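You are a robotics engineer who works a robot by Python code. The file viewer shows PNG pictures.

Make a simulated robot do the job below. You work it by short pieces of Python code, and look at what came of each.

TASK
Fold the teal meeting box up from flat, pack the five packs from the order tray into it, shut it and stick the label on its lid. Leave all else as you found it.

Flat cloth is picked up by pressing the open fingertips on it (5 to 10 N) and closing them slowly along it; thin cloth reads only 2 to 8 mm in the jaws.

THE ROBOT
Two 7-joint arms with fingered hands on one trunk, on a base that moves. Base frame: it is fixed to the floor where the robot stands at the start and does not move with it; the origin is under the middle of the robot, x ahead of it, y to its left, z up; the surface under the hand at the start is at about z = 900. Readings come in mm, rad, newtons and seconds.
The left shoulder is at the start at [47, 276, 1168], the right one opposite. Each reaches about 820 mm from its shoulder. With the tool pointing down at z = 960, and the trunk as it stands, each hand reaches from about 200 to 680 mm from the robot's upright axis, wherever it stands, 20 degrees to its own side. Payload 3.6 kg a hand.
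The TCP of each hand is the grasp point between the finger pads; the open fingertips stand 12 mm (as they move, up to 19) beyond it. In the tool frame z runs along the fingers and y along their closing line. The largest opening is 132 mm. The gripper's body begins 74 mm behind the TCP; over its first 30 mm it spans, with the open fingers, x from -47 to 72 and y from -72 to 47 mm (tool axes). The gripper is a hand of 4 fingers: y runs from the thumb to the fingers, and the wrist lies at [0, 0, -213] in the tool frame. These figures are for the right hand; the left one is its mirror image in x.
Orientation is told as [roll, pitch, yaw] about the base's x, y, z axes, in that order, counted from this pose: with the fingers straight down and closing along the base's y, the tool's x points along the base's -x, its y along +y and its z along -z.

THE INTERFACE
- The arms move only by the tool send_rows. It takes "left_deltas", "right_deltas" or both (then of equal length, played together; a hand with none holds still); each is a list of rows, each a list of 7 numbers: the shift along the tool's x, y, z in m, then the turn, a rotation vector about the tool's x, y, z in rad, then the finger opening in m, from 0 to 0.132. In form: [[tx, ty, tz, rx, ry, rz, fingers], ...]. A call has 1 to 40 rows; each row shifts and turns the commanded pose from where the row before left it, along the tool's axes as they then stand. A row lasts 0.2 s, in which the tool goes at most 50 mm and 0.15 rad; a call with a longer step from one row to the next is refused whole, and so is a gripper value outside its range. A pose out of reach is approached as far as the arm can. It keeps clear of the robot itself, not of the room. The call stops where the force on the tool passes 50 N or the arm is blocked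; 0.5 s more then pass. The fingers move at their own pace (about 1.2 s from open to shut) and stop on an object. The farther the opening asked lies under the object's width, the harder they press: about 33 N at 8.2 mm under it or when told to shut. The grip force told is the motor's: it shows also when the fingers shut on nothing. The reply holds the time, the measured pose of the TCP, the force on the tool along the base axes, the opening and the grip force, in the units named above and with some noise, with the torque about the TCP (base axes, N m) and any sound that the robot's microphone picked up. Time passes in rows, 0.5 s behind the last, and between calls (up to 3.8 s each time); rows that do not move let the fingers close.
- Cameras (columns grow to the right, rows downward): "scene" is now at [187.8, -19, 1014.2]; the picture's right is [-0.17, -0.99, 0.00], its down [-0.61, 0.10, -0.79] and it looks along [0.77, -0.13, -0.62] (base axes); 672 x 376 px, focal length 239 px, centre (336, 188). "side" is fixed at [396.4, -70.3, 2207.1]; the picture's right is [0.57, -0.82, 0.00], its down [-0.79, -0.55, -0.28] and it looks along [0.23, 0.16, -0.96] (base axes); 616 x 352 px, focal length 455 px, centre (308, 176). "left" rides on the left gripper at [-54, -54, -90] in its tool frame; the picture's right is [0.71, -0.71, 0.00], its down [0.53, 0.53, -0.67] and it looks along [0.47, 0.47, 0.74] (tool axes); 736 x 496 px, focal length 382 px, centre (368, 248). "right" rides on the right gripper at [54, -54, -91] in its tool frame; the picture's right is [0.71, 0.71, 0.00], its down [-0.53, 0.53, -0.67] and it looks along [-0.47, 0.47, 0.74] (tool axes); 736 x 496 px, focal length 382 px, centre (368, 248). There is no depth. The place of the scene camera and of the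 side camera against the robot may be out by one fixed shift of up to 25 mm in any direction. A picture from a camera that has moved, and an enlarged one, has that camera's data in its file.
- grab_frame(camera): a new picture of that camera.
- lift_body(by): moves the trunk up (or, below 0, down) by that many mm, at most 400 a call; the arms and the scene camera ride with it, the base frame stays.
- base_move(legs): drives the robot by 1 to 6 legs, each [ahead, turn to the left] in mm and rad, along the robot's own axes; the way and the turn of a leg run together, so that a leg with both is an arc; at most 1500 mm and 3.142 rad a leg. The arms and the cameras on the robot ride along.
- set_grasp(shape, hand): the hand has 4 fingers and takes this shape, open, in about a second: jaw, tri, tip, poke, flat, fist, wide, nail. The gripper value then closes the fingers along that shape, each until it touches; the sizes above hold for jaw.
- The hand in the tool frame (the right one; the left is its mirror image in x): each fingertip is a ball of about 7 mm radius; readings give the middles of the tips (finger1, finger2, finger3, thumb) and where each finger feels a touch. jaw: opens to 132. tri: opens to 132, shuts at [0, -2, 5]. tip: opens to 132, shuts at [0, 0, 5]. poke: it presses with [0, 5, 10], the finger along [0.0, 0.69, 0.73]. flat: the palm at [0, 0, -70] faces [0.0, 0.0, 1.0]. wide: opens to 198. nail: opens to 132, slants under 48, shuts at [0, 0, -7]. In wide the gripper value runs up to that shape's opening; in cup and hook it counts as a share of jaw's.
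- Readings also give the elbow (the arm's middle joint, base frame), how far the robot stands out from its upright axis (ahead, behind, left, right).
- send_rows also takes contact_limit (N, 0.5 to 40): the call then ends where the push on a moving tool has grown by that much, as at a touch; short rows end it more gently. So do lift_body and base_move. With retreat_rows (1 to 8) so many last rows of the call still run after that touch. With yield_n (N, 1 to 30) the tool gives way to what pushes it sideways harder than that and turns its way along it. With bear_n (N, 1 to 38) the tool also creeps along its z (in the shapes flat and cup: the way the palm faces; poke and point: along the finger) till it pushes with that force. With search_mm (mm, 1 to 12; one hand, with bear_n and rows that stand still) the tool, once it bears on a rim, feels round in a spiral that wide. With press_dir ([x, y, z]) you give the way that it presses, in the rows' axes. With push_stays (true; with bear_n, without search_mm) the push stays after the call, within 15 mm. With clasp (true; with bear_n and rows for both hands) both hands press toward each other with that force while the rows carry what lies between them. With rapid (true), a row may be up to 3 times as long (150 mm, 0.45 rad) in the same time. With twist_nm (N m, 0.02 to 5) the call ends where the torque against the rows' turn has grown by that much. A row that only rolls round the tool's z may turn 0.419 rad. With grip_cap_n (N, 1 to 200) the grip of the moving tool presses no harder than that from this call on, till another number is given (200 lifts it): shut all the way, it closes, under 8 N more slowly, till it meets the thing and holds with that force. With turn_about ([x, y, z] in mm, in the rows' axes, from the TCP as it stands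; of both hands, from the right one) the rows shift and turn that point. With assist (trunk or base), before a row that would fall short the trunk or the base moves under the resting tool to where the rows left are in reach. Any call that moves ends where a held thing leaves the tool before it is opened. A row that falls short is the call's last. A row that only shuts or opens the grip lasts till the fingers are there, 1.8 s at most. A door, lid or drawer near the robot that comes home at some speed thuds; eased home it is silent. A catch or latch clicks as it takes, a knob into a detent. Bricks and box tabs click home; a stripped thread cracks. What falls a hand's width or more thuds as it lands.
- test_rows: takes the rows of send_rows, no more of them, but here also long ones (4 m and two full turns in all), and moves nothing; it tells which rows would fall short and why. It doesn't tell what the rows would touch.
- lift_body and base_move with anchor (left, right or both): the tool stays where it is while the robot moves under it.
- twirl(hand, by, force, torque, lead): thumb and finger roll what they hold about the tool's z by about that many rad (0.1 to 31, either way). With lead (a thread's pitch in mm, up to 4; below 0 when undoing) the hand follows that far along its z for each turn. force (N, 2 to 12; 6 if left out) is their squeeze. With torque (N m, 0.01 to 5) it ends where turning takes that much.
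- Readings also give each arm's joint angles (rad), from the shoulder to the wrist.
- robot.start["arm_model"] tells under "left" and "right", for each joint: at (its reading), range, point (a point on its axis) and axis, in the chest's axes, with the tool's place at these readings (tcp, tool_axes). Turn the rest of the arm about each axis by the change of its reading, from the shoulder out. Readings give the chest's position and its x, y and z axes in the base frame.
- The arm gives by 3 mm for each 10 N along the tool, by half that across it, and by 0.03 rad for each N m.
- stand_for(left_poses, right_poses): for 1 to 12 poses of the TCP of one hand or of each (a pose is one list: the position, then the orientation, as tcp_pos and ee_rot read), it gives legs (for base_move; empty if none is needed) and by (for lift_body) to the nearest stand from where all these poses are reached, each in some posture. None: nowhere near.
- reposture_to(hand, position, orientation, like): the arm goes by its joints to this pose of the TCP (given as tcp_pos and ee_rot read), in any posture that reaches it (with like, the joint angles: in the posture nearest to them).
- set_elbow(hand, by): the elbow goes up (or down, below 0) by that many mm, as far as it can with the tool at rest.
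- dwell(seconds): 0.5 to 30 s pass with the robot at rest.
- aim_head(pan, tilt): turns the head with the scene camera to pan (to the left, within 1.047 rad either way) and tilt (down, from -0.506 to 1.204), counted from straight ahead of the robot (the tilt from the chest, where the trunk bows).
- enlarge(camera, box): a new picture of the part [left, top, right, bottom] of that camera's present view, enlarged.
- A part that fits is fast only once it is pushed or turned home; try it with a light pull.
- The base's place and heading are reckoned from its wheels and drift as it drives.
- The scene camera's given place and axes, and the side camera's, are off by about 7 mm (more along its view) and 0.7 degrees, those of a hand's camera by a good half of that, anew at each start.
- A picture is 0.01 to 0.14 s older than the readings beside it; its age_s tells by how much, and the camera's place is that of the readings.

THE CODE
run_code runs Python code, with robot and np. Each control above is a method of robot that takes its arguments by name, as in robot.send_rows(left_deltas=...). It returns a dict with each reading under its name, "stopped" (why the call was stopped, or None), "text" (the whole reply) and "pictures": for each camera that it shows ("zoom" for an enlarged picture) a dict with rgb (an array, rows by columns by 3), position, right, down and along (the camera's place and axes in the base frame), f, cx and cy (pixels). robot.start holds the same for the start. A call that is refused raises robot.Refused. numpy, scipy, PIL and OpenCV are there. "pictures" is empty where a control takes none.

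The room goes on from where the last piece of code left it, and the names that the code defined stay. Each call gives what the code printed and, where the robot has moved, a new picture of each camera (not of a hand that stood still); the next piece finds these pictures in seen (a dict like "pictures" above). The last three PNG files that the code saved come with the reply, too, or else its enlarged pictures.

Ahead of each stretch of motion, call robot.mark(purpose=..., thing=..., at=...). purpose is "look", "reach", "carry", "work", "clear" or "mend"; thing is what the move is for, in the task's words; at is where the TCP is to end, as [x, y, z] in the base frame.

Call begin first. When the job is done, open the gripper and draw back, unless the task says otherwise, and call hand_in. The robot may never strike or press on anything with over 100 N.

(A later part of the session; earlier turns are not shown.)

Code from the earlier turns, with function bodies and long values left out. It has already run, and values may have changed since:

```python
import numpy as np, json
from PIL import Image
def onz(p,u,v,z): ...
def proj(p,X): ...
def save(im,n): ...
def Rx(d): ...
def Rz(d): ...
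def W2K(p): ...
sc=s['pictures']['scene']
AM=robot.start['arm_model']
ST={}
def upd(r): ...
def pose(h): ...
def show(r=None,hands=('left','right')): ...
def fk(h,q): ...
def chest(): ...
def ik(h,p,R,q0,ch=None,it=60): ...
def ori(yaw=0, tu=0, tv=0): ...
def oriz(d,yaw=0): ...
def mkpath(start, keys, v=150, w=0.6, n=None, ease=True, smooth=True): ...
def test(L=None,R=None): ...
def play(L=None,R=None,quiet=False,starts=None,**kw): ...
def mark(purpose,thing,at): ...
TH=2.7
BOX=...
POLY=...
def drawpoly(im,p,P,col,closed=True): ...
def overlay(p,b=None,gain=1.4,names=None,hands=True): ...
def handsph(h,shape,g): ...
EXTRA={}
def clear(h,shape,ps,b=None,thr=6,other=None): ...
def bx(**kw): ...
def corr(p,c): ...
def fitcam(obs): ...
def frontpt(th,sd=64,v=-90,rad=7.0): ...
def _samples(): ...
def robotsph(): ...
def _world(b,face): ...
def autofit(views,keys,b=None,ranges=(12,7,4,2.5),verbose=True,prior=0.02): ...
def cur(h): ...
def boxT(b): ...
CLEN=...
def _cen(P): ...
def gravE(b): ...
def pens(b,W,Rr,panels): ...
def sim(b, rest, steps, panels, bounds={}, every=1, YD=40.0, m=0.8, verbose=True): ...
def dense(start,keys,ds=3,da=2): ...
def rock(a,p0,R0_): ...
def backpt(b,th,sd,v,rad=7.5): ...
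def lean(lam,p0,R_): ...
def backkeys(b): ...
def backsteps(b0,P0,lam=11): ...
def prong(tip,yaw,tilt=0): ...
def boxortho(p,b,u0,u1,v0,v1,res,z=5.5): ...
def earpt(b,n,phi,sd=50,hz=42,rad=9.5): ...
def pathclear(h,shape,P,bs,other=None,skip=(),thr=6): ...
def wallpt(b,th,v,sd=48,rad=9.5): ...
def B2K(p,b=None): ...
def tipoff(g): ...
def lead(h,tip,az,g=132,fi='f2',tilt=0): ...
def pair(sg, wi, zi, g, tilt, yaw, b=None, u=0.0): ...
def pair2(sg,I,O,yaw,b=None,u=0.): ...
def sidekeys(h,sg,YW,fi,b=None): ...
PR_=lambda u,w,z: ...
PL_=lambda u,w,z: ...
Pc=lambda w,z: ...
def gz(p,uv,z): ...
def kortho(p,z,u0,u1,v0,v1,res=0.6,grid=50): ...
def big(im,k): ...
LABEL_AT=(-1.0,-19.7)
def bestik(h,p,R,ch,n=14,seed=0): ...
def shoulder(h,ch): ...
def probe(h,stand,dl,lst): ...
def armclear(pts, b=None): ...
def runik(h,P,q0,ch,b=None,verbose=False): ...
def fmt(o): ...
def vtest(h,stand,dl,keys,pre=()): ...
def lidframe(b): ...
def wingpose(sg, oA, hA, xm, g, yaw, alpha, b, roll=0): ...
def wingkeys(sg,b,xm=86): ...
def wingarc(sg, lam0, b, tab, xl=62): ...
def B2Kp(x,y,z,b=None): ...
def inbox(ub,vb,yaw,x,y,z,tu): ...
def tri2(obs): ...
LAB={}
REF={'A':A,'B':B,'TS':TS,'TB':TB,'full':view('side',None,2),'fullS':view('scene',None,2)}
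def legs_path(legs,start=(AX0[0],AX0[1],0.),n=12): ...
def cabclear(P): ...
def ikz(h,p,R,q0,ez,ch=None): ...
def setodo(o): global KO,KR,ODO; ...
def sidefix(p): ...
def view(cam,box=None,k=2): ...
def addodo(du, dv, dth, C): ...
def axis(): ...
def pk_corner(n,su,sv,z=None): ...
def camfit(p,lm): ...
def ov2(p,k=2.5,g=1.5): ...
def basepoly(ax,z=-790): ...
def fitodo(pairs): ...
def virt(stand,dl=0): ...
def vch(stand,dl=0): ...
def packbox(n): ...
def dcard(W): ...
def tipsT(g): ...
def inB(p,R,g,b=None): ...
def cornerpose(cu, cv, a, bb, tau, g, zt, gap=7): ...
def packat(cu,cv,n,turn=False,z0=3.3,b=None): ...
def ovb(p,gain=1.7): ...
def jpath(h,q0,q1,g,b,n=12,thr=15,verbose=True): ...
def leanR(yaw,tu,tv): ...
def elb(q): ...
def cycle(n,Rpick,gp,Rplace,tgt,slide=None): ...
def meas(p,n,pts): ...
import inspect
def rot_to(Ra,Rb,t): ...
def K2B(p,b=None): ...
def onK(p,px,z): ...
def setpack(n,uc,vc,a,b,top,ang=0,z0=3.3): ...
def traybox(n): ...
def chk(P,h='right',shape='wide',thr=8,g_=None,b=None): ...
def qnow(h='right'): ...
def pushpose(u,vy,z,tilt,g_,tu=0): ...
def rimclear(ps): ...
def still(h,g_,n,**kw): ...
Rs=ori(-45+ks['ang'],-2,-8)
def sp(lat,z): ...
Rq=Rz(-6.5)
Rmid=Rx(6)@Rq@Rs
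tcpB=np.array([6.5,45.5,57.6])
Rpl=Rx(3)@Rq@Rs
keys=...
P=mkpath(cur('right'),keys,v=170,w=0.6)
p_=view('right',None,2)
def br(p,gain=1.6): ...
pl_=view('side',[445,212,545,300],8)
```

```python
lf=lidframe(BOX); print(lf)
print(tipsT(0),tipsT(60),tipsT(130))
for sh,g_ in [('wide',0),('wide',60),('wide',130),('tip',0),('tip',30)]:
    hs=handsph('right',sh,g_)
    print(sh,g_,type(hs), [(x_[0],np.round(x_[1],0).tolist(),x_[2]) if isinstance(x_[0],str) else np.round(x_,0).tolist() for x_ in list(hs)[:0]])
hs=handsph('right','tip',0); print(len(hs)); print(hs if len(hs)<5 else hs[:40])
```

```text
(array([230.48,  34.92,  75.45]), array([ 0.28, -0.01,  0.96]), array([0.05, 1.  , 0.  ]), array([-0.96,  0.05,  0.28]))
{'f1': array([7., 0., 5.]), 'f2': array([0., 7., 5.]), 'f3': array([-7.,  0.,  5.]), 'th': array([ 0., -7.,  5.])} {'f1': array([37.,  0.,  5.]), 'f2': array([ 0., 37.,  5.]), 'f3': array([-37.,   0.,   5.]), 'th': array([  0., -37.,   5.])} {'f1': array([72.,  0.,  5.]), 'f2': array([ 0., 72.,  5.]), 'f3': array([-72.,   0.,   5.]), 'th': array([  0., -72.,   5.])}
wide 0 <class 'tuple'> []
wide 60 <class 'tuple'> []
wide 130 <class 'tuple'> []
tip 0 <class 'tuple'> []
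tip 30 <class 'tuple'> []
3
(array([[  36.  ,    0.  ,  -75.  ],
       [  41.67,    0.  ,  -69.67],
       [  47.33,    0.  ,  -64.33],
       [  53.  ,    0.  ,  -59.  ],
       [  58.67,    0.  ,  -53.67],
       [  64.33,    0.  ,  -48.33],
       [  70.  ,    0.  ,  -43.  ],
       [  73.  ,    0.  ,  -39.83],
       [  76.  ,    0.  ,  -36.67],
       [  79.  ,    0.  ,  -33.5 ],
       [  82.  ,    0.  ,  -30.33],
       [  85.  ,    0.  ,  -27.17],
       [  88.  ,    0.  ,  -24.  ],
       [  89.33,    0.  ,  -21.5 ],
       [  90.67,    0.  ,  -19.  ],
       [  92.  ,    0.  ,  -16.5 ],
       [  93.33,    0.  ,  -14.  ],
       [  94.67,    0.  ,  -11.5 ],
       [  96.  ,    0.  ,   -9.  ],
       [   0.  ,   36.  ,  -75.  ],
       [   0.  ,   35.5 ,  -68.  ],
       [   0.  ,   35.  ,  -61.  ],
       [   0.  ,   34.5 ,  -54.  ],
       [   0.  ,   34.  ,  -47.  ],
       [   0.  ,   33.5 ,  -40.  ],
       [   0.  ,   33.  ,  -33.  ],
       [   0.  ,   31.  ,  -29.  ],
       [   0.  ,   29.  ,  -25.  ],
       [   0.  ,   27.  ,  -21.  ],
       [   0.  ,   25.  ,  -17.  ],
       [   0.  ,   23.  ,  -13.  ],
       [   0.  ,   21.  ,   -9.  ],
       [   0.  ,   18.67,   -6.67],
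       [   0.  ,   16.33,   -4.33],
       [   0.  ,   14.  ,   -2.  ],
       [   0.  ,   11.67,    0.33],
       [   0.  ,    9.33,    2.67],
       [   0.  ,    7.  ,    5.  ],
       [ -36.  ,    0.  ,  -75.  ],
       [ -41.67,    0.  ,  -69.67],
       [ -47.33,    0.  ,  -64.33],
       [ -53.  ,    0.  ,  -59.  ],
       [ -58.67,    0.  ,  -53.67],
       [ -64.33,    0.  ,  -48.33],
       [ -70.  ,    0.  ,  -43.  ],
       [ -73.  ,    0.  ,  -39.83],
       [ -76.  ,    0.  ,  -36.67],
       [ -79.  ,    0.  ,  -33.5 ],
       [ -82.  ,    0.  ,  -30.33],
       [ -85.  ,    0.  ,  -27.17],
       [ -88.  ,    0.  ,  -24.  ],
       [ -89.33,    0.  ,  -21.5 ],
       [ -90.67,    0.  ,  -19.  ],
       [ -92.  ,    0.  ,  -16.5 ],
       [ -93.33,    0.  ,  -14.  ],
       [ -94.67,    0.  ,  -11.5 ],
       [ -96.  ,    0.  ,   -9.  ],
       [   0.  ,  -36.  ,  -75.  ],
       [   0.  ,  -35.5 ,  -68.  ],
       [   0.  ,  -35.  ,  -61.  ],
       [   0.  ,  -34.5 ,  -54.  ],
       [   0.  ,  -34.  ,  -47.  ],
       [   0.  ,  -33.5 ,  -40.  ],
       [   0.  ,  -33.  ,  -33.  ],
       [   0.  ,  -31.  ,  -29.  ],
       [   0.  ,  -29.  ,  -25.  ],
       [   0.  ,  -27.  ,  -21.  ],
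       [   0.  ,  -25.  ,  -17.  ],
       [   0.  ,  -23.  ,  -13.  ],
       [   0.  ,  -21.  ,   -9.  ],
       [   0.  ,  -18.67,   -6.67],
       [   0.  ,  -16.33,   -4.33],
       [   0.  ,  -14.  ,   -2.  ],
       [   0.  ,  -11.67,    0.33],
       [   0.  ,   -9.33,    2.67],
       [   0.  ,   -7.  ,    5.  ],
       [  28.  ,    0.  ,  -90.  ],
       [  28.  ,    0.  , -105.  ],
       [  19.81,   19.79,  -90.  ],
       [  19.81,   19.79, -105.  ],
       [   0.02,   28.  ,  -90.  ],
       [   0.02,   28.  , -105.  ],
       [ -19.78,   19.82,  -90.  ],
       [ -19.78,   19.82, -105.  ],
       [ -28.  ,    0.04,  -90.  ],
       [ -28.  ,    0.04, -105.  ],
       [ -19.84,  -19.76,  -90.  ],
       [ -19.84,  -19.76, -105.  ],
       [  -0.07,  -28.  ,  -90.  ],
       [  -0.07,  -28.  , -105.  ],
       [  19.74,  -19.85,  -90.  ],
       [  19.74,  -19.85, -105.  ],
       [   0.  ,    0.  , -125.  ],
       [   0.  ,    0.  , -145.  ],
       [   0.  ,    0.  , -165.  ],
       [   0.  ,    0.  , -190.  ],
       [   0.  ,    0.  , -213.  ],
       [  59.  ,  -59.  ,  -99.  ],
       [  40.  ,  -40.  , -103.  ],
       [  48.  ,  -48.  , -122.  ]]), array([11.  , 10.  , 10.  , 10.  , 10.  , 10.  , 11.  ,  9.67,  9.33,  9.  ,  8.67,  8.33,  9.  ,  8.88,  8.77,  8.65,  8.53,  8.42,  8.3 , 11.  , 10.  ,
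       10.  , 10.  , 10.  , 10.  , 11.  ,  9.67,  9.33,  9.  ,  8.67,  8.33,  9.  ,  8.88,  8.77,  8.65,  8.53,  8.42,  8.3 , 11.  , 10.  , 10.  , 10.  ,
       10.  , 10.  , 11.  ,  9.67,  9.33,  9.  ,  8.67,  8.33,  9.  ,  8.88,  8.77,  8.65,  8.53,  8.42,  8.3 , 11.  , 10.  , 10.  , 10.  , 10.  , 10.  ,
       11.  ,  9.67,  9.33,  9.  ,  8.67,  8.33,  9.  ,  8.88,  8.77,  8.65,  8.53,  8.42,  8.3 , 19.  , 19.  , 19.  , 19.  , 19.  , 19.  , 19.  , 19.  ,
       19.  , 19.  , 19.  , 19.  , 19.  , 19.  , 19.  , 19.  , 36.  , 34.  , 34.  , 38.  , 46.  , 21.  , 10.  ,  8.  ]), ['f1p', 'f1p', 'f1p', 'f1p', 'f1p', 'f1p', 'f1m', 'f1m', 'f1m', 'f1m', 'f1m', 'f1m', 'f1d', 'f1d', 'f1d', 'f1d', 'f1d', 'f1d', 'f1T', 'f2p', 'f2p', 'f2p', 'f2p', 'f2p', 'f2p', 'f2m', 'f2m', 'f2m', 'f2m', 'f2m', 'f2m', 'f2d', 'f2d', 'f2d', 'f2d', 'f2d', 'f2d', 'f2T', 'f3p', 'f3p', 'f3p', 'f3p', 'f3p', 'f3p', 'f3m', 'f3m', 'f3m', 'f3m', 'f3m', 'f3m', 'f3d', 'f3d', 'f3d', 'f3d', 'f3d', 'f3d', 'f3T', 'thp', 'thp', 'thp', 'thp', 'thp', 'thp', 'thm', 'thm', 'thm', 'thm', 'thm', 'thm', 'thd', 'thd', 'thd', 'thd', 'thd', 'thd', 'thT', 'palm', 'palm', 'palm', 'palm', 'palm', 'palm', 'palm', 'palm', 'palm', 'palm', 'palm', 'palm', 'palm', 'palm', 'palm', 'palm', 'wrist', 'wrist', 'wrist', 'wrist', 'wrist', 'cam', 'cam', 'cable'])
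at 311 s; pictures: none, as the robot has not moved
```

```python
HX,HZ=76.0,75.5
def lidpt(e,s,off=0):
    e=np.radians(e); return np.array([HX-s*np.cos(e)+off*np.sin(e),HZ+s*np.sin(e)+off*np.cos(e)])
def tuckpt(e,th,d,off=0):
    a=np.radians(e-th); return lidpt(e,150)+np.array([-d*np.cos(a)+off*np.sin(a),d*np.sin(a)+off*np.cos(a)])
def LP(C,phi,g_,y=0,yaw=135,b=None):
    R_=ori(yaw,phi,0); return inB(np.array([C[0],y,C[1]])-R_@np.array([0,0,5]),R_,g_,b)
def up2C(U,phi,g_):
    a=np.radians(phi); return U-(g_/2+7)/2**.5*np.array([np.cos(a),np.sin(a)])
KL=[LP(up2C(tuckpt(106.6,0,90,14),28,70),28,70),LP(up2C(tuckpt(106.6,0,56,12),28,70),28,70),LP(tuckpt(92,0,53),22,10)]
KL+=[LP(tuckpt(92-4*t,114*t,53),22+66*t,0) for t in (.25,.5,.75,1)]
KL+=[LP(tuckpt(88,114,53)+[-8,18],70,70),LP(np.array([30,225]),35,125),LP(up2C(lidpt(88,132,9),20,125),20,125)]
KL+=[LP(up2C(lidpt(e,130,9),ph,g_),ph,g_) for e,ph,g_ in [(65,25,125),(45,35,115),(28,48,75),(0,42,85)]]
def RL_(p,pitch,yaw=0,g_=30): return (np.array(p,float),Rz(yaw)@ori(90,90-pitch,0),g_)
KRl=[RL_((230,-309,92),14),RL_((302,-309,75),14),RL_((290,-309,130),20),RL_((150,-150,170),30),RL_((105,22,140),32,-3),RL_((105,22,99),35,-3)]
for stand in [(-350,-60,0),(-400,-60,0),(-350,-120,0),(-380,-40,-10),(-380,-110,10)]:
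  for dl in (0,-100):
    ch=vch(stand,dl)
    PL=dense(KL[0],KL[1:],ds=20,da=8)
    q_,e_,ea_,_=ik('left',KL[0][0],KL[0][1],qnow('left'),ch,it=200)
    print(stand,dl,'L',round(e_,1),q_.round(2),{k_:(float(v_) if not isinstance(v_,list) else v_) for k_,v_ in runik('left',PL,q_,ch,BOX)[1].items()})
    PR=dense(KRl[0],KRl[1:],ds=20,da=8)
    bq=bestik('right',KRl[0][0],KRl[0][1],ch)
    print('     R',bq if not isinstance(bq,(list,tuple)) else [np.round(x_,2).tolist() if not isinstance(x_,(tuple,list)) else [np.round(y_,2).tolist() for y_ in x_] for x_ in bq][:3])
```

```text
(-350, -60, 0) 0 L 0.0 [ 1.53  0.51 -1.09  1.18 -2.    1.44  1.69] {'err': 32.4, 'ea': 11.8, 'marg': 0.0, 'j': 5.0, 'at': [172.0, 38.0, 239.0], 'card': 100.0, 'lid': 155.0, 'ez': 379.0}
     R [[0.78, [0.53, 0.75, -0.98, 1.73, -0.51, -0.92, -1.57], [-161.68, -522.97, 204.44]], [0.78, [0.68, 0.83, -1.19, 1.74, -0.49, -1.0, -1.39], [-134.31, -531.82, 239.56]], [0.37, [0.14, -0.03, -0.04, 1.71, -0.16, -0.52, -3.0], [-261.1, -330.32, 94.53]]]
(-350, -60, 0) -100 L 0.0 [ 1.72  0.5  -1.04  1.03 -1.89  1.55  1.59] {'err': 15.6, 'ea': 5.4, 'marg': 0.0, 'j': 5.0, 'at': [171.0, 38.0, 225.0], 'card': 72.0, 'lid': 155.0, 'ez': 330.0}
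     R [[0.54, [0.77, 0.95, -1.08, 1.97, -0.23, -1.11, -1.59], [-125.11, -554.18, 183.25]], [0.42, [0.25, 0.02, -0.04, 1.95, -0.13, -0.86, -3.0], [-227.83, -341.72, 3.46]], [0.22, [0.25, -0.18, 0.11, 1.95, -0.07, -0.84, 3.0], [-231.21, -283.93, 8.03]]]
(-400, -60, 0) 0 L 0.0 [ 1.6   0.36 -1.09  0.77 -1.98  1.34  1.46] {'err': 29.3, 'ea': 11.5, 'marg': 0.0, 'j': 5.0, 'at': [172.0, 38.0, 239.0], 'card': 134.0, 'lid': 155.0, 'ez': 379.0}
     R [[0.98, [0.61, 0.68, -0.94, 1.53, -0.48, -0.81, -1.59], [-185.75, -498.9, 206.38]], [0.98, [0.77, 0.76, -1.2, 1.53, -0.45, -0.89, -1.36], [-158.3, -509.39, 246.39]], [0.38, [0.3, -0.02, 0.02, 1.51, -0.16, -0.47, -2.99], [-263.3, -329.0, 108.93]]]
(-400, -60, 0) -100 L 0.0 [ 1.81  0.3  -1.05  0.5  -1.89  1.44  1.3 ] {'err': 14.8, 'ea': 5.6, 'marg': 0.0, 'j': 5.0, 'at': [171.0, 38.0, 225.0], 'card': 110.0, 'lid': 155.0, 'ez': 326.0}
     R [[0.74, [0.8, 0.86, -1.01, 1.77, -0.19, -0.98, -1.66], [-158.67, -531.91, 173.78]], [0.42, [0.38, 0.02, 0.01, 1.75, -0.12, -0.79, -3.0], [-236.85, -338.3, 20.16]], [0.24, [0.4, -0.17, 0.18, 1.75, -0.07, -0.77, 3.0], [-239.45, -285.91, 24.4]]]
(-350, -120, 0) 0 L 0.0 [ 1.47  0.66 -1.06  1.29 -1.98  1.44  1.64] {'err': 41.6, 'ea': 14.8, 'marg': 0.0, 'j': 5.0, 'at': [172.0, 38.0, 239.0], 'card': 118.0, 'lid': 155.0, 'ez': 371.0}
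     R [[0.82, [0.7, 0.67, -1.19, 1.7, -0.49, -1.09, -1.47], [-118.21, -550.4, 217.14]], [0.3, [0.41, 0.46, -0.75, 1.68, 2.57, 0.89, 1.26], [-182.79, -512.1, 144.93]], [0.04, [0.15, -0.36, 0.11, 1.67, -0.17, -0.45, 2.93], [-264.09, -292.56, 113.85]]]
(-350, -120, 0) -100 L 0.0 [ 1.65  0.66 -1.02  1.16 -1.87  1.56  1.55] {'err': 24.6, 'ea': 8.2, 'marg': 0.0, 'j': 5.0, 'at': [171.0, 38.0, 225.0], 'card': 93.0, 'lid': 155.0, 'ez': 317.0}
     R [[0.58, [0.96, 0.83, -1.28, 1.94, -0.21, -1.27, -1.48], [-79.78, -573.56, 199.23]], [0.25, [0.26, -0.15, -0.1, 1.91, -0.31, -0.84, -2.99], [-229.54, -347.06, 7.97]], [0.05, [0.25, -0.35, 0.06, 1.9, -0.25, -0.78, 3.0], [-238.45, -290.75, 21.42]]]
(-380, -40, -10) 0 L 0.0 [ 1.47  0.69 -1.07  1.27 -2.01  1.48  1.76] {'err': 31.8, 'ea': 11.4, 'marg': 0.0, 'j': 5.0, 'at': [172.0, 38.0, 239.0], 'card': 83.0, 'lid': 155.0, 'ez': 381.0}
     R [[1.03, [0.91, 0.62, -1.32, 1.41, -0.46, -0.79, -1.32], [-177.75, -485.38, 253.89]], [0.27, [0.39, -0.13, 0.02, 1.38, 0.02, -0.42, 3.0], [-264.96, -295.49, 121.94]], [0.22, [0.39, -0.18, 0.09, 1.38, 0.08, -0.43, 2.88], [-264.19, -282.35, 123.87]]]
(-380, -40, -10) -100 L 0.0 [ 1.66  0.68 -1.04  1.13 -1.91  1.59  1.66] {'err': 14.3, 'ea': 4.8, 'marg': 0.0, 'j': 5.0, 'at': [171.0, 38.0, 225.0], 'card': 55.0, 'lid': 155.0, 'ez': 333.0}
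     R [[0.23, [0.47, -0.17, 0.06, 1.63, -0.02, -0.74, 3.0], [-243.77, -285.51, 34.52]], [0.23, [0.47, -0.17, 0.06, 1.63, -0.02, -0.74, 3.0], [-243.76, -285.51, 34.52]], [0.21, [0.47, -0.19, 0.08, 1.63, -0.01, -0.74, 2.97], [-243.57, -279.29, 35.56]]]
(-380, -110, 10) 0 L 0.0 [ 1.66  0.19 -1.07  0.56 -1.93  1.28  1.27] {'err': 33.8, 'ea': 13.6, 'marg': 0.0, 'j': 5.0, 'at': [172.0, 38.0, 239.0], 'card': 164.0, 'lid': 155.0, 'ez': 372.0}
     R [[0.74, [0.49, 0.8, -0.96, 1.78, -0.51, -1.08, -1.52], [-124.48, -549.32, 207.77]], [0.73, [0.61, 0.87, -1.14, 1.78, -0.48, -1.14, -1.38], [-100.96, -553.3, 236.23]], [0.31, [1.41, 0.77, -2.25, 1.77, -0.14, -1.4, -0.59], [4.93, -460.8, 389.17]]]
(-380, -110, 10) -100 L 7.9 [ 1.93  0.06 -1.23  0.09 -1.6   1.34  1.  ] {'err': 192.5, 'ea': 22.7, 'marg': 0.0, 'j': 4.0, 'at': [278.0, 32.0, 267.0], 'card': 234.0, 'lid': 0.0, 'ez': 194.0}
     R [[0.5, [0.7, 0.99, -1.02, 2.02, -0.24, -1.25, -1.57], [-88.3, -573.55, 179.37]], [0.33, [0.21, -0.07, 0.06, 1.99, -0.26, -0.87, -3.0], [-225.89, -345.21, 0.87]], [0.28, [1.67, 0.92, -2.28, 2.01, -0.02, -1.38, -0.67], [-5.52, -479.43, 375.57]]]
at 311 s; pictures: none, as the robot has not moved
```

```python
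def pr(d): return {k_:(float(v_) if not isinstance(v_,list) else v_) for k_,v_ in d.items()}
for stand in [(-350,-60,0),(-390,-50,0),(-370,0,-10)]:
  for dl in (-150,-200,-250):
    ch=vch(stand,dl)
    PL=dense(KL[0],KL[1:],ds=20,da=8)
    q_,e_,ea_,_=ik('left',KL[0][0],KL[0][1],qnow('left'),ch,it=200)
    print(stand,dl,'L',round(e_,1),q_.round(2),pr(runik('left',PL,q_,ch,BOX)[1]))
    q_,e_,ea_,_=ik('right',KRl[0][0],KRl[0][1],np.array([0.8,0.9,-1.05,1.8,-0.2,-1,-1.6]),ch,it=200)
    print('      R',round(e_,1),q_.round(2),pr(runik('right',dense(KRl[0],KRl[1:],ds=20,da=8),q_,ch,BOX)[1]))
for dl in (-100,-150,-200):
    print(dl); t_=vtest('left',(-350,-60,0),dl,KL)
```

```text
(-350, -60, 0) -150 L 0.0 [ 1.82  0.48 -1.03  0.89 -1.85  1.6   1.51] {'err': 6.1, 'ea': 2.1, 'marg': 0.0, 'j': 5.0, 'at': [173.0, 38.0, 203.0], 'card': 57.0, 'lid': 155.0, 'ez': 297.0}
      R 0.0 [ 0.84  1.   -1.02  2.05 -0.09 -1.16 -1.67] {'err': 0.0, 'ea': 0.0, 'marg': 0.04, 'j': 6.0, 'at': [111.0, -8.0, 156.0], 'card': 268.0, 'lid': 184.0, 'ez': 151.0}
(-350, -60, 0) -200 L 0.0 [ 1.94  0.41 -1.03  0.67 -1.82  1.64  1.38] {'err': 0.0, 'ea': 0.0, 'marg': 0.0, 'j': 5.0, 'at': [172.0, 38.0, 208.0], 'card': 54.0, 'lid': 155.0, 'ez': 280.0}
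      R 0.0 [ 0.92  1.04 -0.97  2.11  0.05 -1.21 -1.72] {'err': 0.0, 'ea': 0.0, 'marg': 0.03, 'j': 6.0, 'at': [111.0, -8.0, 156.0], 'card': 268.0, 'lid': 179.0, 'ez': 128.0}
(-350, -60, 0) -250 L 6.4 [ 2.12  0.31 -1.2   0.32 -1.64  1.62  1.2 ] {'err': 0.0, 'ea': 0.0, 'marg': 0.04, 'j': 5.0, 'at': [173.0, 38.0, 203.0], 'card': 59.0, 'lid': 155.0, 'ez': 272.0}
      R 0.0 [ 1.02  1.09 -0.93  2.14  0.19 -1.25 -1.77] {'err': 0.0, 'ea': 0.0, 'marg': 0.03, 'j': 6.0, 'at': [111.0, -8.0, 156.0], 'card': 268.0, 'lid': 178.0, 'ez': 105.0}
(-390, -50, 0) -150 L 1.2 [ 1.97  0.19 -1.13  0.19 -1.76  1.46  1.15] {'err': 188.0, 'ea': 24.6, 'marg': 0.0, 'j': 4.0, 'at': [278.0, 32.0, 267.0], 'card': 230.0, 'lid': 40.0, 'ez': 205.0}
      R 0.0 [ 0.89  0.97 -1.02  1.9  -0.06 -1.04 -1.68] {'err': 0.0, 'ea': 0.0, 'marg': 0.17, 'j': 6.0, 'at': [108.0, 8.0, 151.0], 'card': 268.0, 'lid': 201.0, 'ez': 156.0}
(-390, -50, 0) -200 L 19.4 [ 2.06  0.18 -1.27  0.1  -1.6   1.51  1.1 ] {'err': 188.8, 'ea': 24.8, 'marg': 0.0, 'j': 4.0, 'at': [269.0, 33.0, 261.0], 'card': 209.0, 'lid': 46.0, 'ez': 203.0}
      R 0.0 [ 0.97  1.02 -0.99  1.95  0.08 -1.09 -1.74] {'err': 0.0, 'ea': 0.0, 'marg': 0.15, 'j': 6.0, 'at': [108.0, 8.0, 151.0], 'card': 268.0, 'lid': 197.0, 'ez': 133.0}
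(-390, -50, 0) -250 L 37.9 [ 2.12  0.22 -1.3   0.13 -1.56  1.56  1.1 ] {'err': 185.3, 'ea': 24.3, 'marg': 0.0, 'j': 4.0, 'at': [228.0, 35.0, 282.0], 'card': 202.0, 'lid': 60.0, 'ez': 203.0}
      R 0.0 [ 1.06  1.06 -0.95  1.98  0.21 -1.13 -1.8 ] {'err': 0.0, 'ea': 0.0, 'marg': 0.15, 'j': 6.0, 'at': [108.0, 8.0, 151.0], 'card': 268.0, 'lid': 196.0, 'ez': 109.0}
(-370, 0, -10) -150 L 0.0 [ 1.8   0.56 -1.05  0.94 -1.88  1.65  1.62] {'err': 0.0, 'ea': 0.0, 'marg': 0.0, 'j': 5.0, 'at': [173.0, 38.0, 203.0], 'card': 26.0, 'lid': 155.0, 'ez': 311.0}
      R 0.0 [ 0.97  0.88 -1.07  1.77 -0.02 -0.86 -1.73] {'err': 0.0, 'ea': 0.0, 'marg': 0.26, 'j': 6.0, 'at': [106.0, 19.0, 146.0], 'card': 268.0, 'lid': 208.0, 'ez': 159.0}
(-370, 0, -10) -200 L 0.0 [ 1.91  0.51 -1.05  0.74 -1.85  1.68  1.51] {'err': 0.0, 'ea': 0.0, 'marg': 0.0, 'j': 5.0, 'at': [173.0, 38.0, 203.0], 'card': 12.0, 'lid': 155.0, 'ez': 277.0}
      R 0.0 [ 1.05  0.93 -1.04  1.82  0.12 -0.91 -1.8 ] {'err': 0.0, 'ea': 0.0, 'marg': 0.26, 'j': 6.0, 'at': [105.0, 22.0, 139.0], 'card': 268.0, 'lid': 207.0, 'ez': 137.0}
(-370, 0, -10) -250 L 0.7 [ 2.11  0.31 -1.12  0.19 -1.8   1.66  1.22] {'err': 197.1, 'ea': 26.5, 'marg': 0.0, 'j': 4.0, 'at': [278.0, 32.0, 267.0], 'card': 190.0, 'lid': 95.0, 'ez': 223.0}
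      R 0.0 [ 1.14  0.97 -1.01  1.85  0.26 -0.95 -1.86] {'err': 0.0, 'ea': 0.0, 'marg': 0.27, 'j': 6.0, 'at': [105.0, 22.0, 139.0], 'card': 268.0, 'lid': 207.0, 'ez': 115.0}
-100
-150
-200
at 311 s; pictures: scene, side
```

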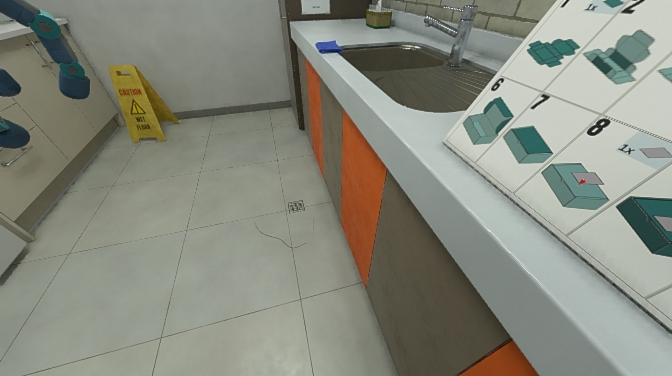

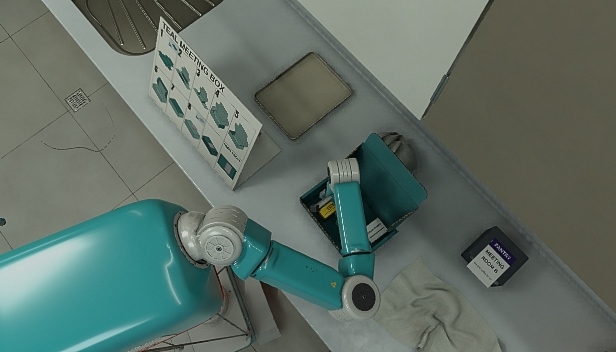

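```python
print(t_ if not isinstance(t_,dict) else t_['text'])
for stand in [(-350,-60,0),(-355,-30,-6)]:
  for dl in (-100,-150,-180):
    t_=vtest('left',stand,dl,KL); print(stand,dl,(t_ if not isinstance(t_,dict) else t_['text']))
```

```text
every row is in reach
left fingertips at the last pose, as now bent (base frame): [[241.0, 715.0, 1142.0], [288.0, 684.0, 1143.0], [311.0, 719.0, 1180.0], [264.0, 750.0, 1180.0]]
(-350, -60, 0) -100 left hand would fall short: row 7, 8 (row 7: joint 5, 7 at its end (1 is at the shoulder); short by 15.0 mm and 0.157 rad; another posture of the arm reaches the last pose; with assist the robot looks for a place from which the rows are in reach)
left fingertips at the last pose, as now bent (base frame): [[241.0, 715.0, 1042.0], [288.0, 684.0, 1043.0], [312.0, 718.0, 1080.0], [264.0, 750.0, 1080.0]]
(-350, -60, 0) -150 left hand would fall short: row 7 (row 7: joint 5, 7 at its end (1 is at the shoulder); short by 7.0 mm and 0.07 rad; another posture of the arm reaches the last pose; with assist the robot looks for a place from which the rows are in reach)
left fingertips at the last pose, as now bent (base frame): [[241.0, 715.0, 1092.0], [288.0, 684.0, 1093.0], [312.0, 719.0, 1130.0], [264.0, 750.0, 1130.0]]
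(-350, -60, 0) -180 every row is in reach
left fingertips at the last pose, as now bent (base frame): [[241.0, 715.0, 1122.0], [288.0, 684.0, 1123.0], [311.0, 719.0, 1160.0], [264.0, 750.0, 1160.0]]
(-355, -30, -6) -100 left hand would fall short: row 7, 8 (row 7: joint 5, 7 at its end (1 is at the shoulder); short by 12.0 mm and 0.122 rad; another posture of the arm reaches the last pose; with assist the robot looks for a place from which the rows are in reach)
left fingertips at the last pose, as now bent (base frame): [[227.0, 714.0, 1042.0], [276.0, 689.0, 1043.0], [296.0, 725.0, 1080.0], [246.0, 752.0, 1080.0]]
(-355, -30, -6) -150 left hand would fall short: row 7 (row 7: joint 5, 7 at its end (1 is at the shoulder); short by 4.0 mm and 0.035 rad; another posture of the arm reaches the last pose; with assist the robot looks for a place from which the rows are in reach)
left fingertips at the last pose, as now bent (base frame): [[227.0, 714.0, 1092.0], [276.0, 689.0, 1093.0], [296.0, 725.0, 1130.0], [246.0, 752.0, 1130.0]]
(-355, -30, -6) -180 every row is in reach
left fingertips at the last pose, as now bent (base frame): [[227.0, 714.0, 1122.0], [276.0, 689.0, 1123.0], [296.0, 725.0, 1160.0], [246.0, 752.0, 1160.0]]
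at 311 s; pictures: scene, side
```

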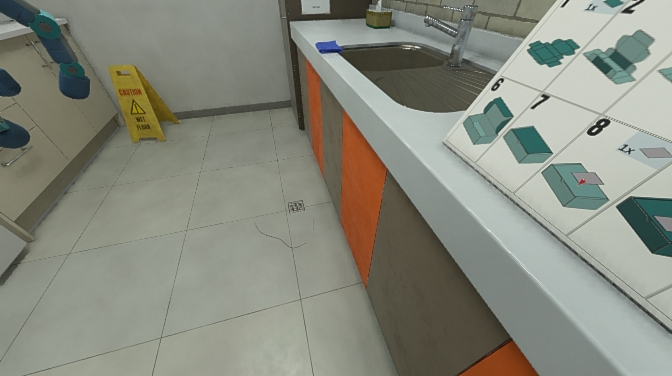

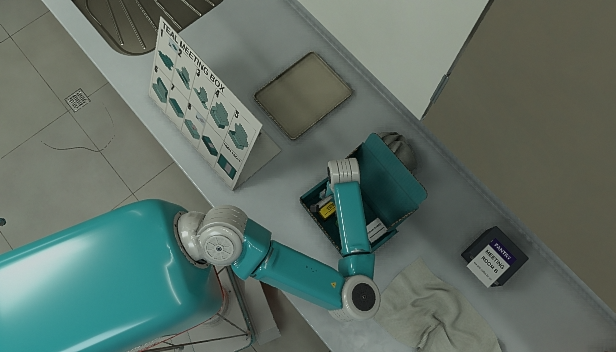

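```python
cB=K2B(pose('right')[0]); setpack('stir',2,45.5,115,28,63.5,z0=38.5)
park=(np.array([55.,40,225]),ori(-5,6,0),50)
keys=[inB(cB+[0,-0.5,16],Rpl,51)+(70,),inB(cB+[-8,-8,42],Rmid,51)+(110,),inB(cB+[-45,-22,100],ori(-28,0,0),50),park]
P=mkpath((pose('right')[0],pose('right')[1],51),keys,v=170,w=0.6); chk(P,thr=8)
print(runik('right',P,qnow(),chest(),BOX)); t_=test(None,P)
```

```text
0 [161.  85.  62.] [('palm', 'wL', 6.3), ('f2T', 'coffee', 7.0), ('f1T', 'stir', 1.2), ('f2T', 'stir', 1.2), ('f3T', 'stir', -0.0), ('thT', 'stir', -0.0)]
1 [160.  84.  77.] [('f1T', 'stir', 3.5), ('f2T', 'stir', 2.0), ('f3T', 'stir', 5.1), ('thT', 'stir', 6.8)]
(array([-1.15,  0.44,  1.5 ,  2.51,  1.61, -1.98, -0.63]), {'err': np.float64(34.3), 'ea': np.float64(4.6), 'marg': np.float64(0.0), 'j': 1, 'at': [93.0, 57.0, 184.0], 'card': 182, 'lid': 33, 'ez': 288})
TEST right hand would fall short: row 7, 8, 9, 10 (row 7: joint 1, 4 at its end (1 is at the shoulder); short by 18.0 mm and 0.087 rad; the last pose is in reach with the trunk moved by -150.0 mm; with assist the robot looks for a place from which the rows are in reach)
right fingertips at the last pose, as now bent (base frame): [[523.0, 30.0, 1117.0], [556.0, 47.0, 1120.0], [572.0, 15.0, 1123.0], [540.0, -1.0, 1120.0]]
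at 311 s; pictures: scene, side
```

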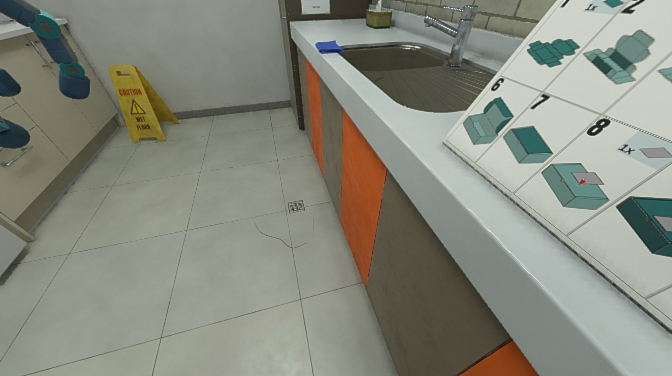

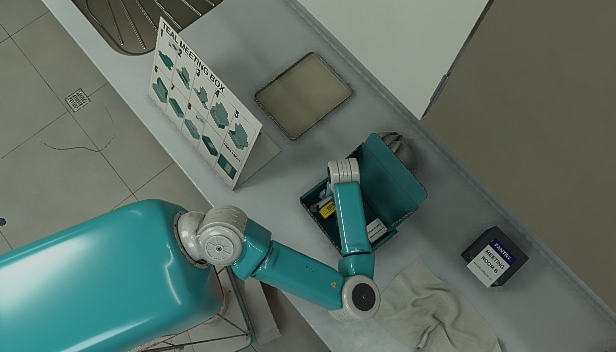

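```python
park=(np.array([126.,66,142]),ori(-22,0,0),50)
keys=[inB(cB+[0,-0.5,16],Rpl,52)+(70,),inB(cB+[-8,-8,42],Rmid,52)+(110,),park]
P=mkpath((pose('right')[0],pose('right')[1],52),keys,v=150,w=0.6); chk(P,thr=8)
print(runik('right',P,qnow(),chest(),BOX)); t_=test(None,P)
hd=np.radians(axis()[2]); back=-np.array([np.cos(hd),np.sin(hd),0])
print([ (s,clear('right','wide',(park[0]+s*back,park[1],50),BOX,thr=30)) for s in range(0,300,40)])
```

```text
0 [161.  85.  61.] [('palm', 'wL', 6.3), ('f2T', 'coffee', 6.3), ('f1T', 'stir', 1.6), ('f2T', 'stir', 1.6), ('f3T', 'stir', 0.3), ('thT', 'stir', 0.3)]
1 [161.  84.  75.] [('f1T', 'stir', 2.6), ('f2T', 'stir', 1.5), ('f3T', 'stir', 3.5), ('thT', 'stir', 5.1)]
(array([-1.15,  0.64,  1.03,  2.41,  1.31, -1.7 , -0.21]), {'err': np.float64(0.0), 'ea': np.float64(0.0), 'marg': np.float64(0.0), 'j': 1, 'at': [126.0, 66.0, 142.0], 'card': 182, 'lid': 33, 'ez': 287})
TEST every row is in reach
right fingertips at the last pose, as now bent (base frame): [[601.0, 47.0, 1037.0], [637.0, 54.0, 1037.0], [644.0, 17.0, 1037.0], [608.0, 12.0, 1037.0]]
[(0, []), (40, []), (80, []), (120, []), (160, []), (200, []), (240, []), (280, [])]
at 311 s; pictures: scene, side
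```

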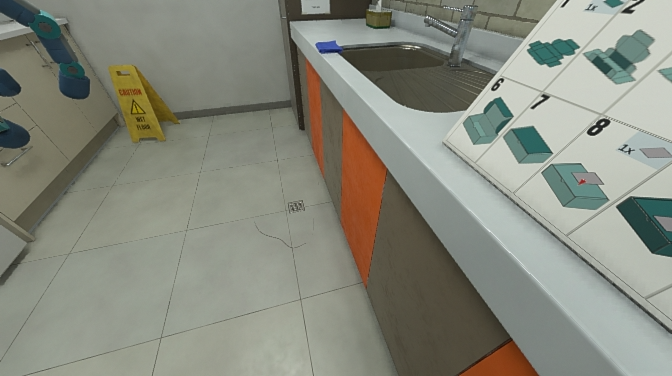

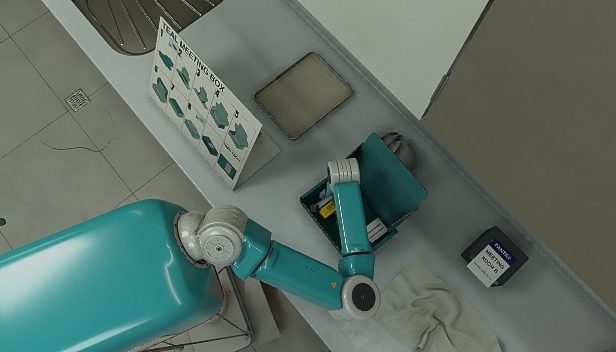

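```python
mark('clear','stirrers pack',park[0])
r=still('right',53,1,grip_cap_n=200); print(ST['right_grip_width'])
keys=[inB(cB+[0,-0.5,16],Rpl,53)+(70,),inB(cB+[-8,-8,42],Rmid,53)+(110,),(park[0],park[1],53)]
P=mkpath(cur('right'),keys,v=150,w=0.6)
r=play(None,P)
p_=view('right',None,2); save(ovb(p_),'a.png')
ps_=view('side',[285,120,440,280],6); save(ovb(ps_),'b.png')
```

```text
53.2
t 313.9 stopped: None
  > right joints allow a turn about the tool's z of: [3.316, -2.793]
R p [126.5  66.  142.5] z [ 0.   -0.01 -1.  ] y [ 0.38  0.93 -0.  ] F [ 0.6 -0.2  0.2] g 53.4 0.0 wide q [-1.14  0.64  1.04  2.41  1.31 -1.72 -0.2 ] elb [ -57. -152.  321.]
   tips [[95.4, 77.8, 137.1], [139.1, 96.6, 137.9], [157.1, 53.9, 138.3], [114.1, 35.2, 138.5]]
at 314 s; pictures: scene, right, side, a.png, b.png
```

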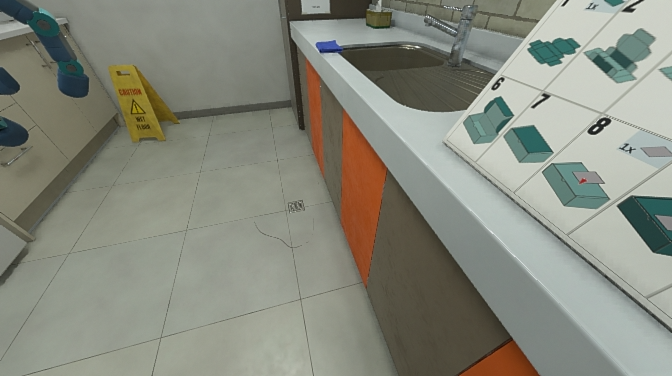

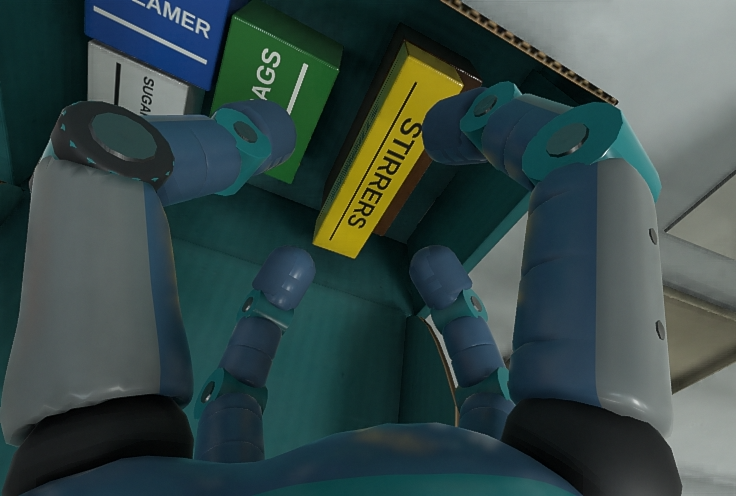

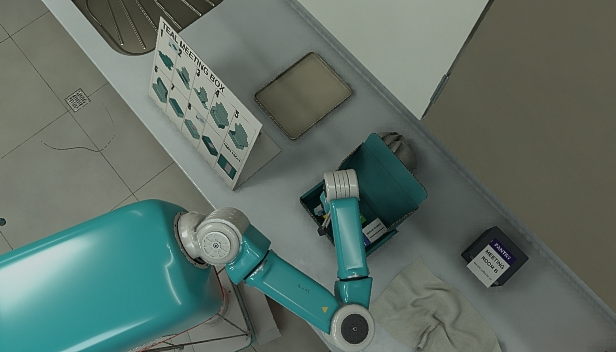

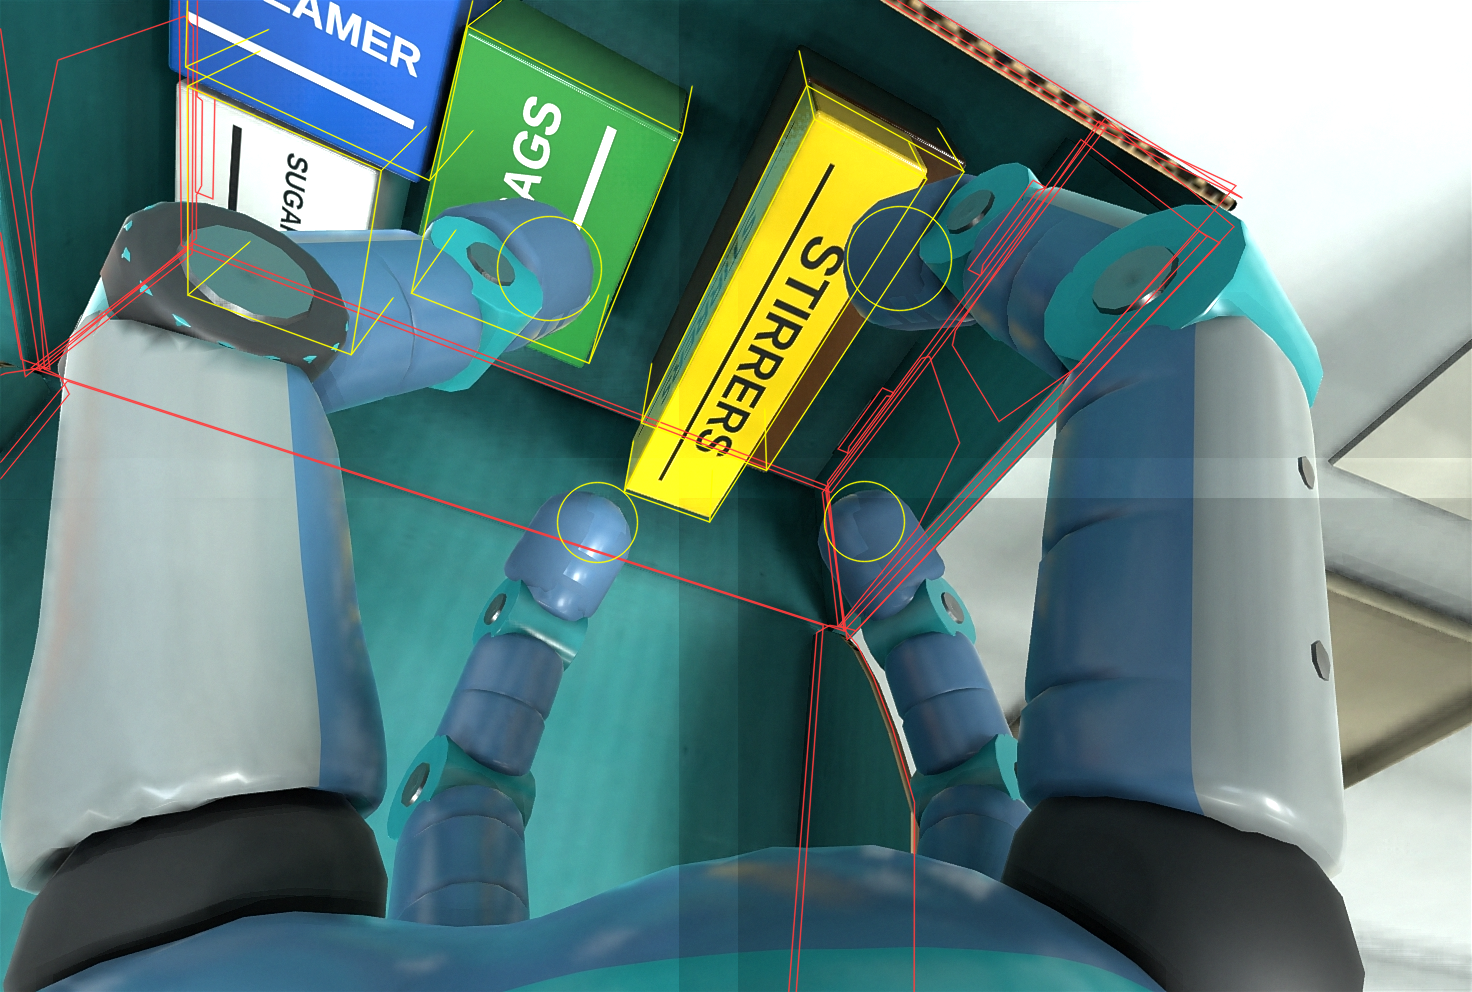

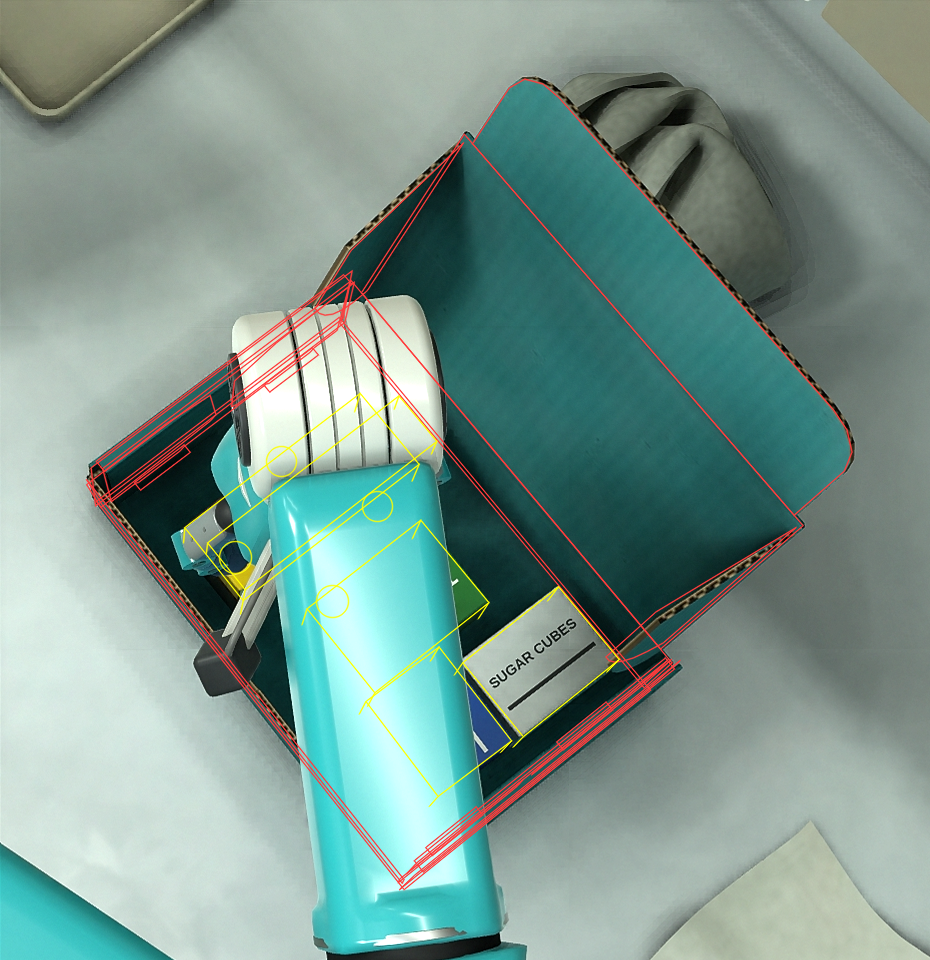

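```python
print(axis())
mark('reach','lid of the teal meeting box',park[0]+270*back)
r=robot.base_move(legs=[[-270,0]]); upd(r); show(r); print(axis())
ps_=view('side',None,2); im=ovb(ps_); save(im,'b.png')
```

```text
[-394.16  223.82   71.94]
t 316.1 stopped: None
L p [-644.1  370.3  183.7] z [ 0.06  0.17 -0.98] y [ 0.45 -0.88 -0.12] F [-0.1 -0.   0.6] g 66.4 0.0 wide q [ 1.02  1.37 -1.01  2.45 -1.78  1.47  2.09] elb [-945.  320.  412.]
   tips [[-679.4, 353.4, 173.0], [-626.6, 337.1, 173.5], [-608.5, 388.2, 183.6], [-661.8, 406.4, 183.9]]
R p [  43.5 -188.   141.6] z [ 0.   -0.01 -1.  ] y [ 0.37  0.93 -0.  ] F [0.1 0.8 0.5] g 53.4 0.1 wide q [-1.14  0.64  1.04  2.41  1.31 -1.72 -0.2 ] elb [-135. -408.  321.]
   tips [[12.4, -176.2, 136.2], [56.0, -157.3, 137.1], [74.1, -200.0, 137.4], [31.2, -218.7, 137.5]]
[-476.52  -35.4    71.76]
at 316 s; pictures: scene, right, left, side, b.png
```

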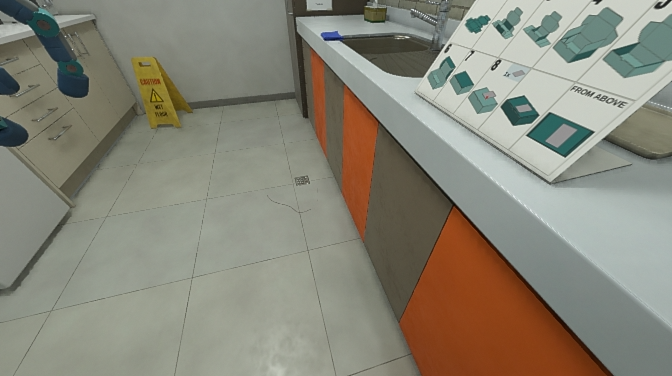

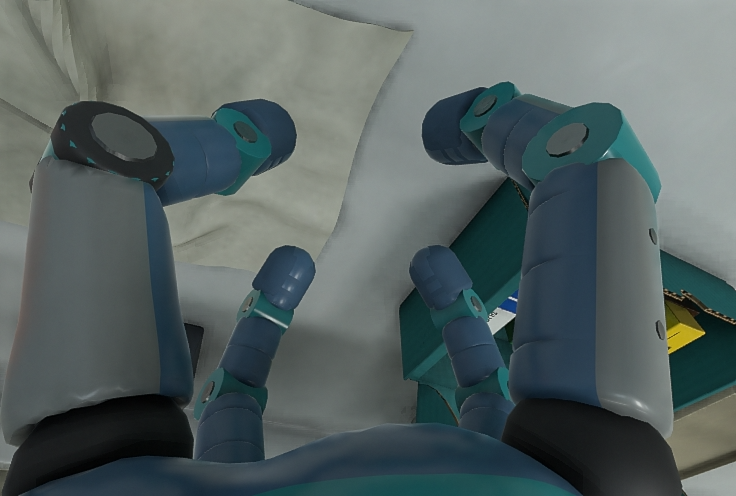

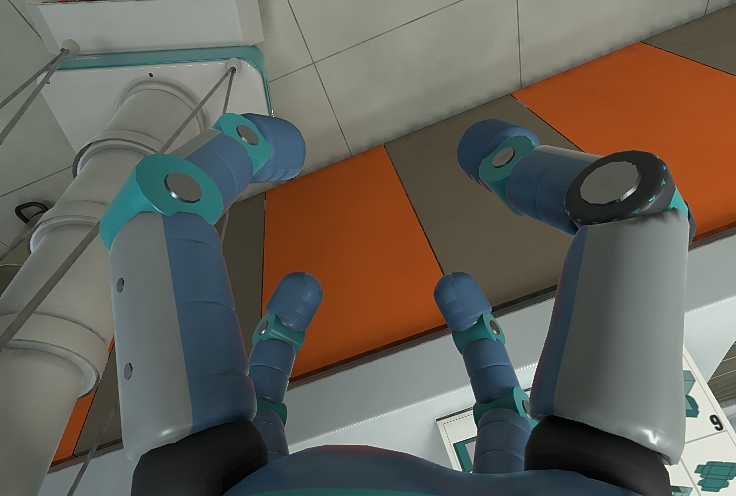

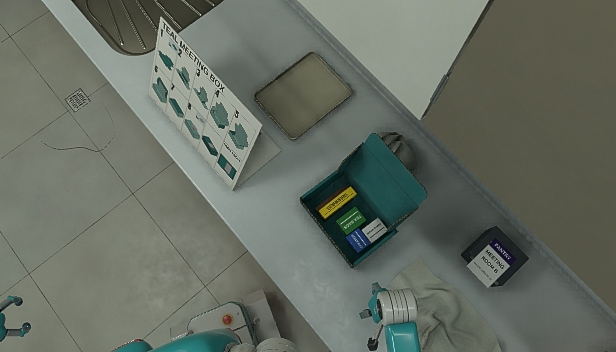

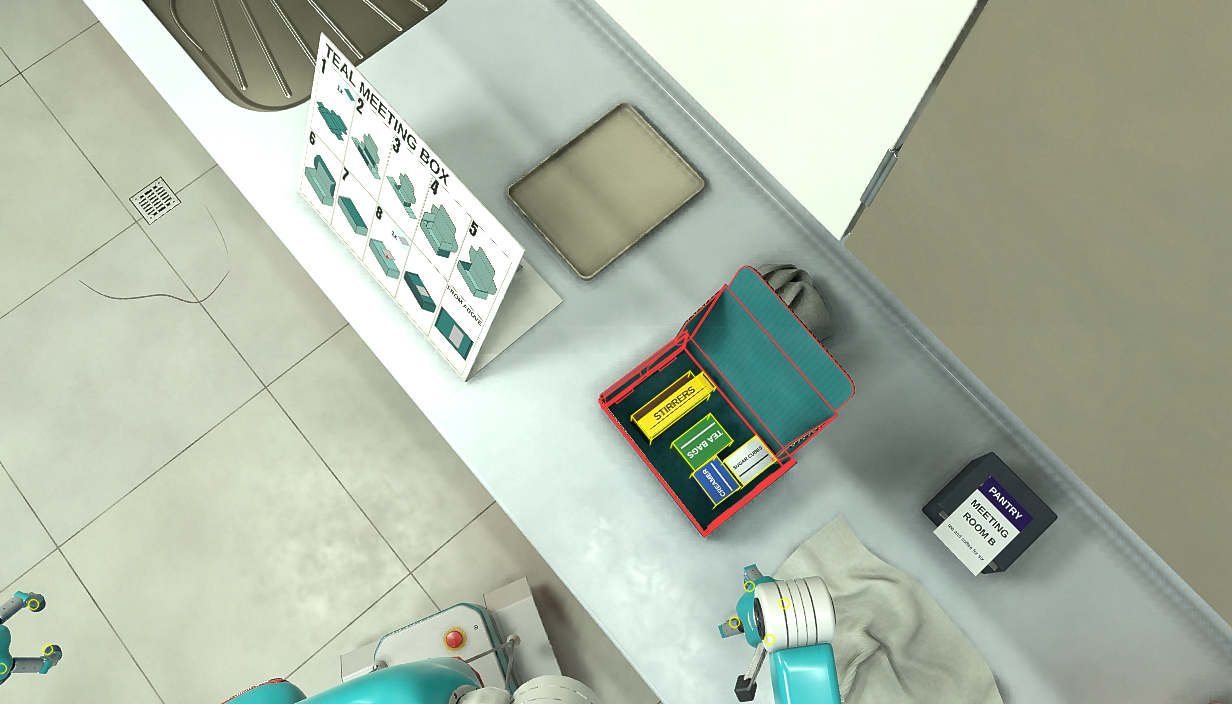

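```python
sc=r['pictures']['scene']
print([W2K(onz(sc,*px,0)).round(0) for px in [(72,207),(5,290),(135,115),(400,322),(362,238)]])
```

```text
Traceback (most recent call last):
  File "code191", line 1, in <module>
    sc=r['pictures']['scene']
       ~~~~~~~~~~~~~^^^^^^^^^
KeyError: 'scene'
at 316 s; pictures: none, as the robot has not moved
```

```python
sc=robot.grab_frame(camera='scene')['pictures']['scene']
print([W2K(onz(sc,*px,0)).round(0) for px in [(72,207),(5,290),(135,115),(400,322),(362,238)]])
```

```text
[array([-1859.,  1697.,  -900.]), array([-1867.,  1106.,  -900.]), array([-1961.,  3231.,  -900.]), array([ -43.,  464., -900.]), array([ -51.,  945., -900.])]
at 316 s; pictures: none, as the robot has not moved
```

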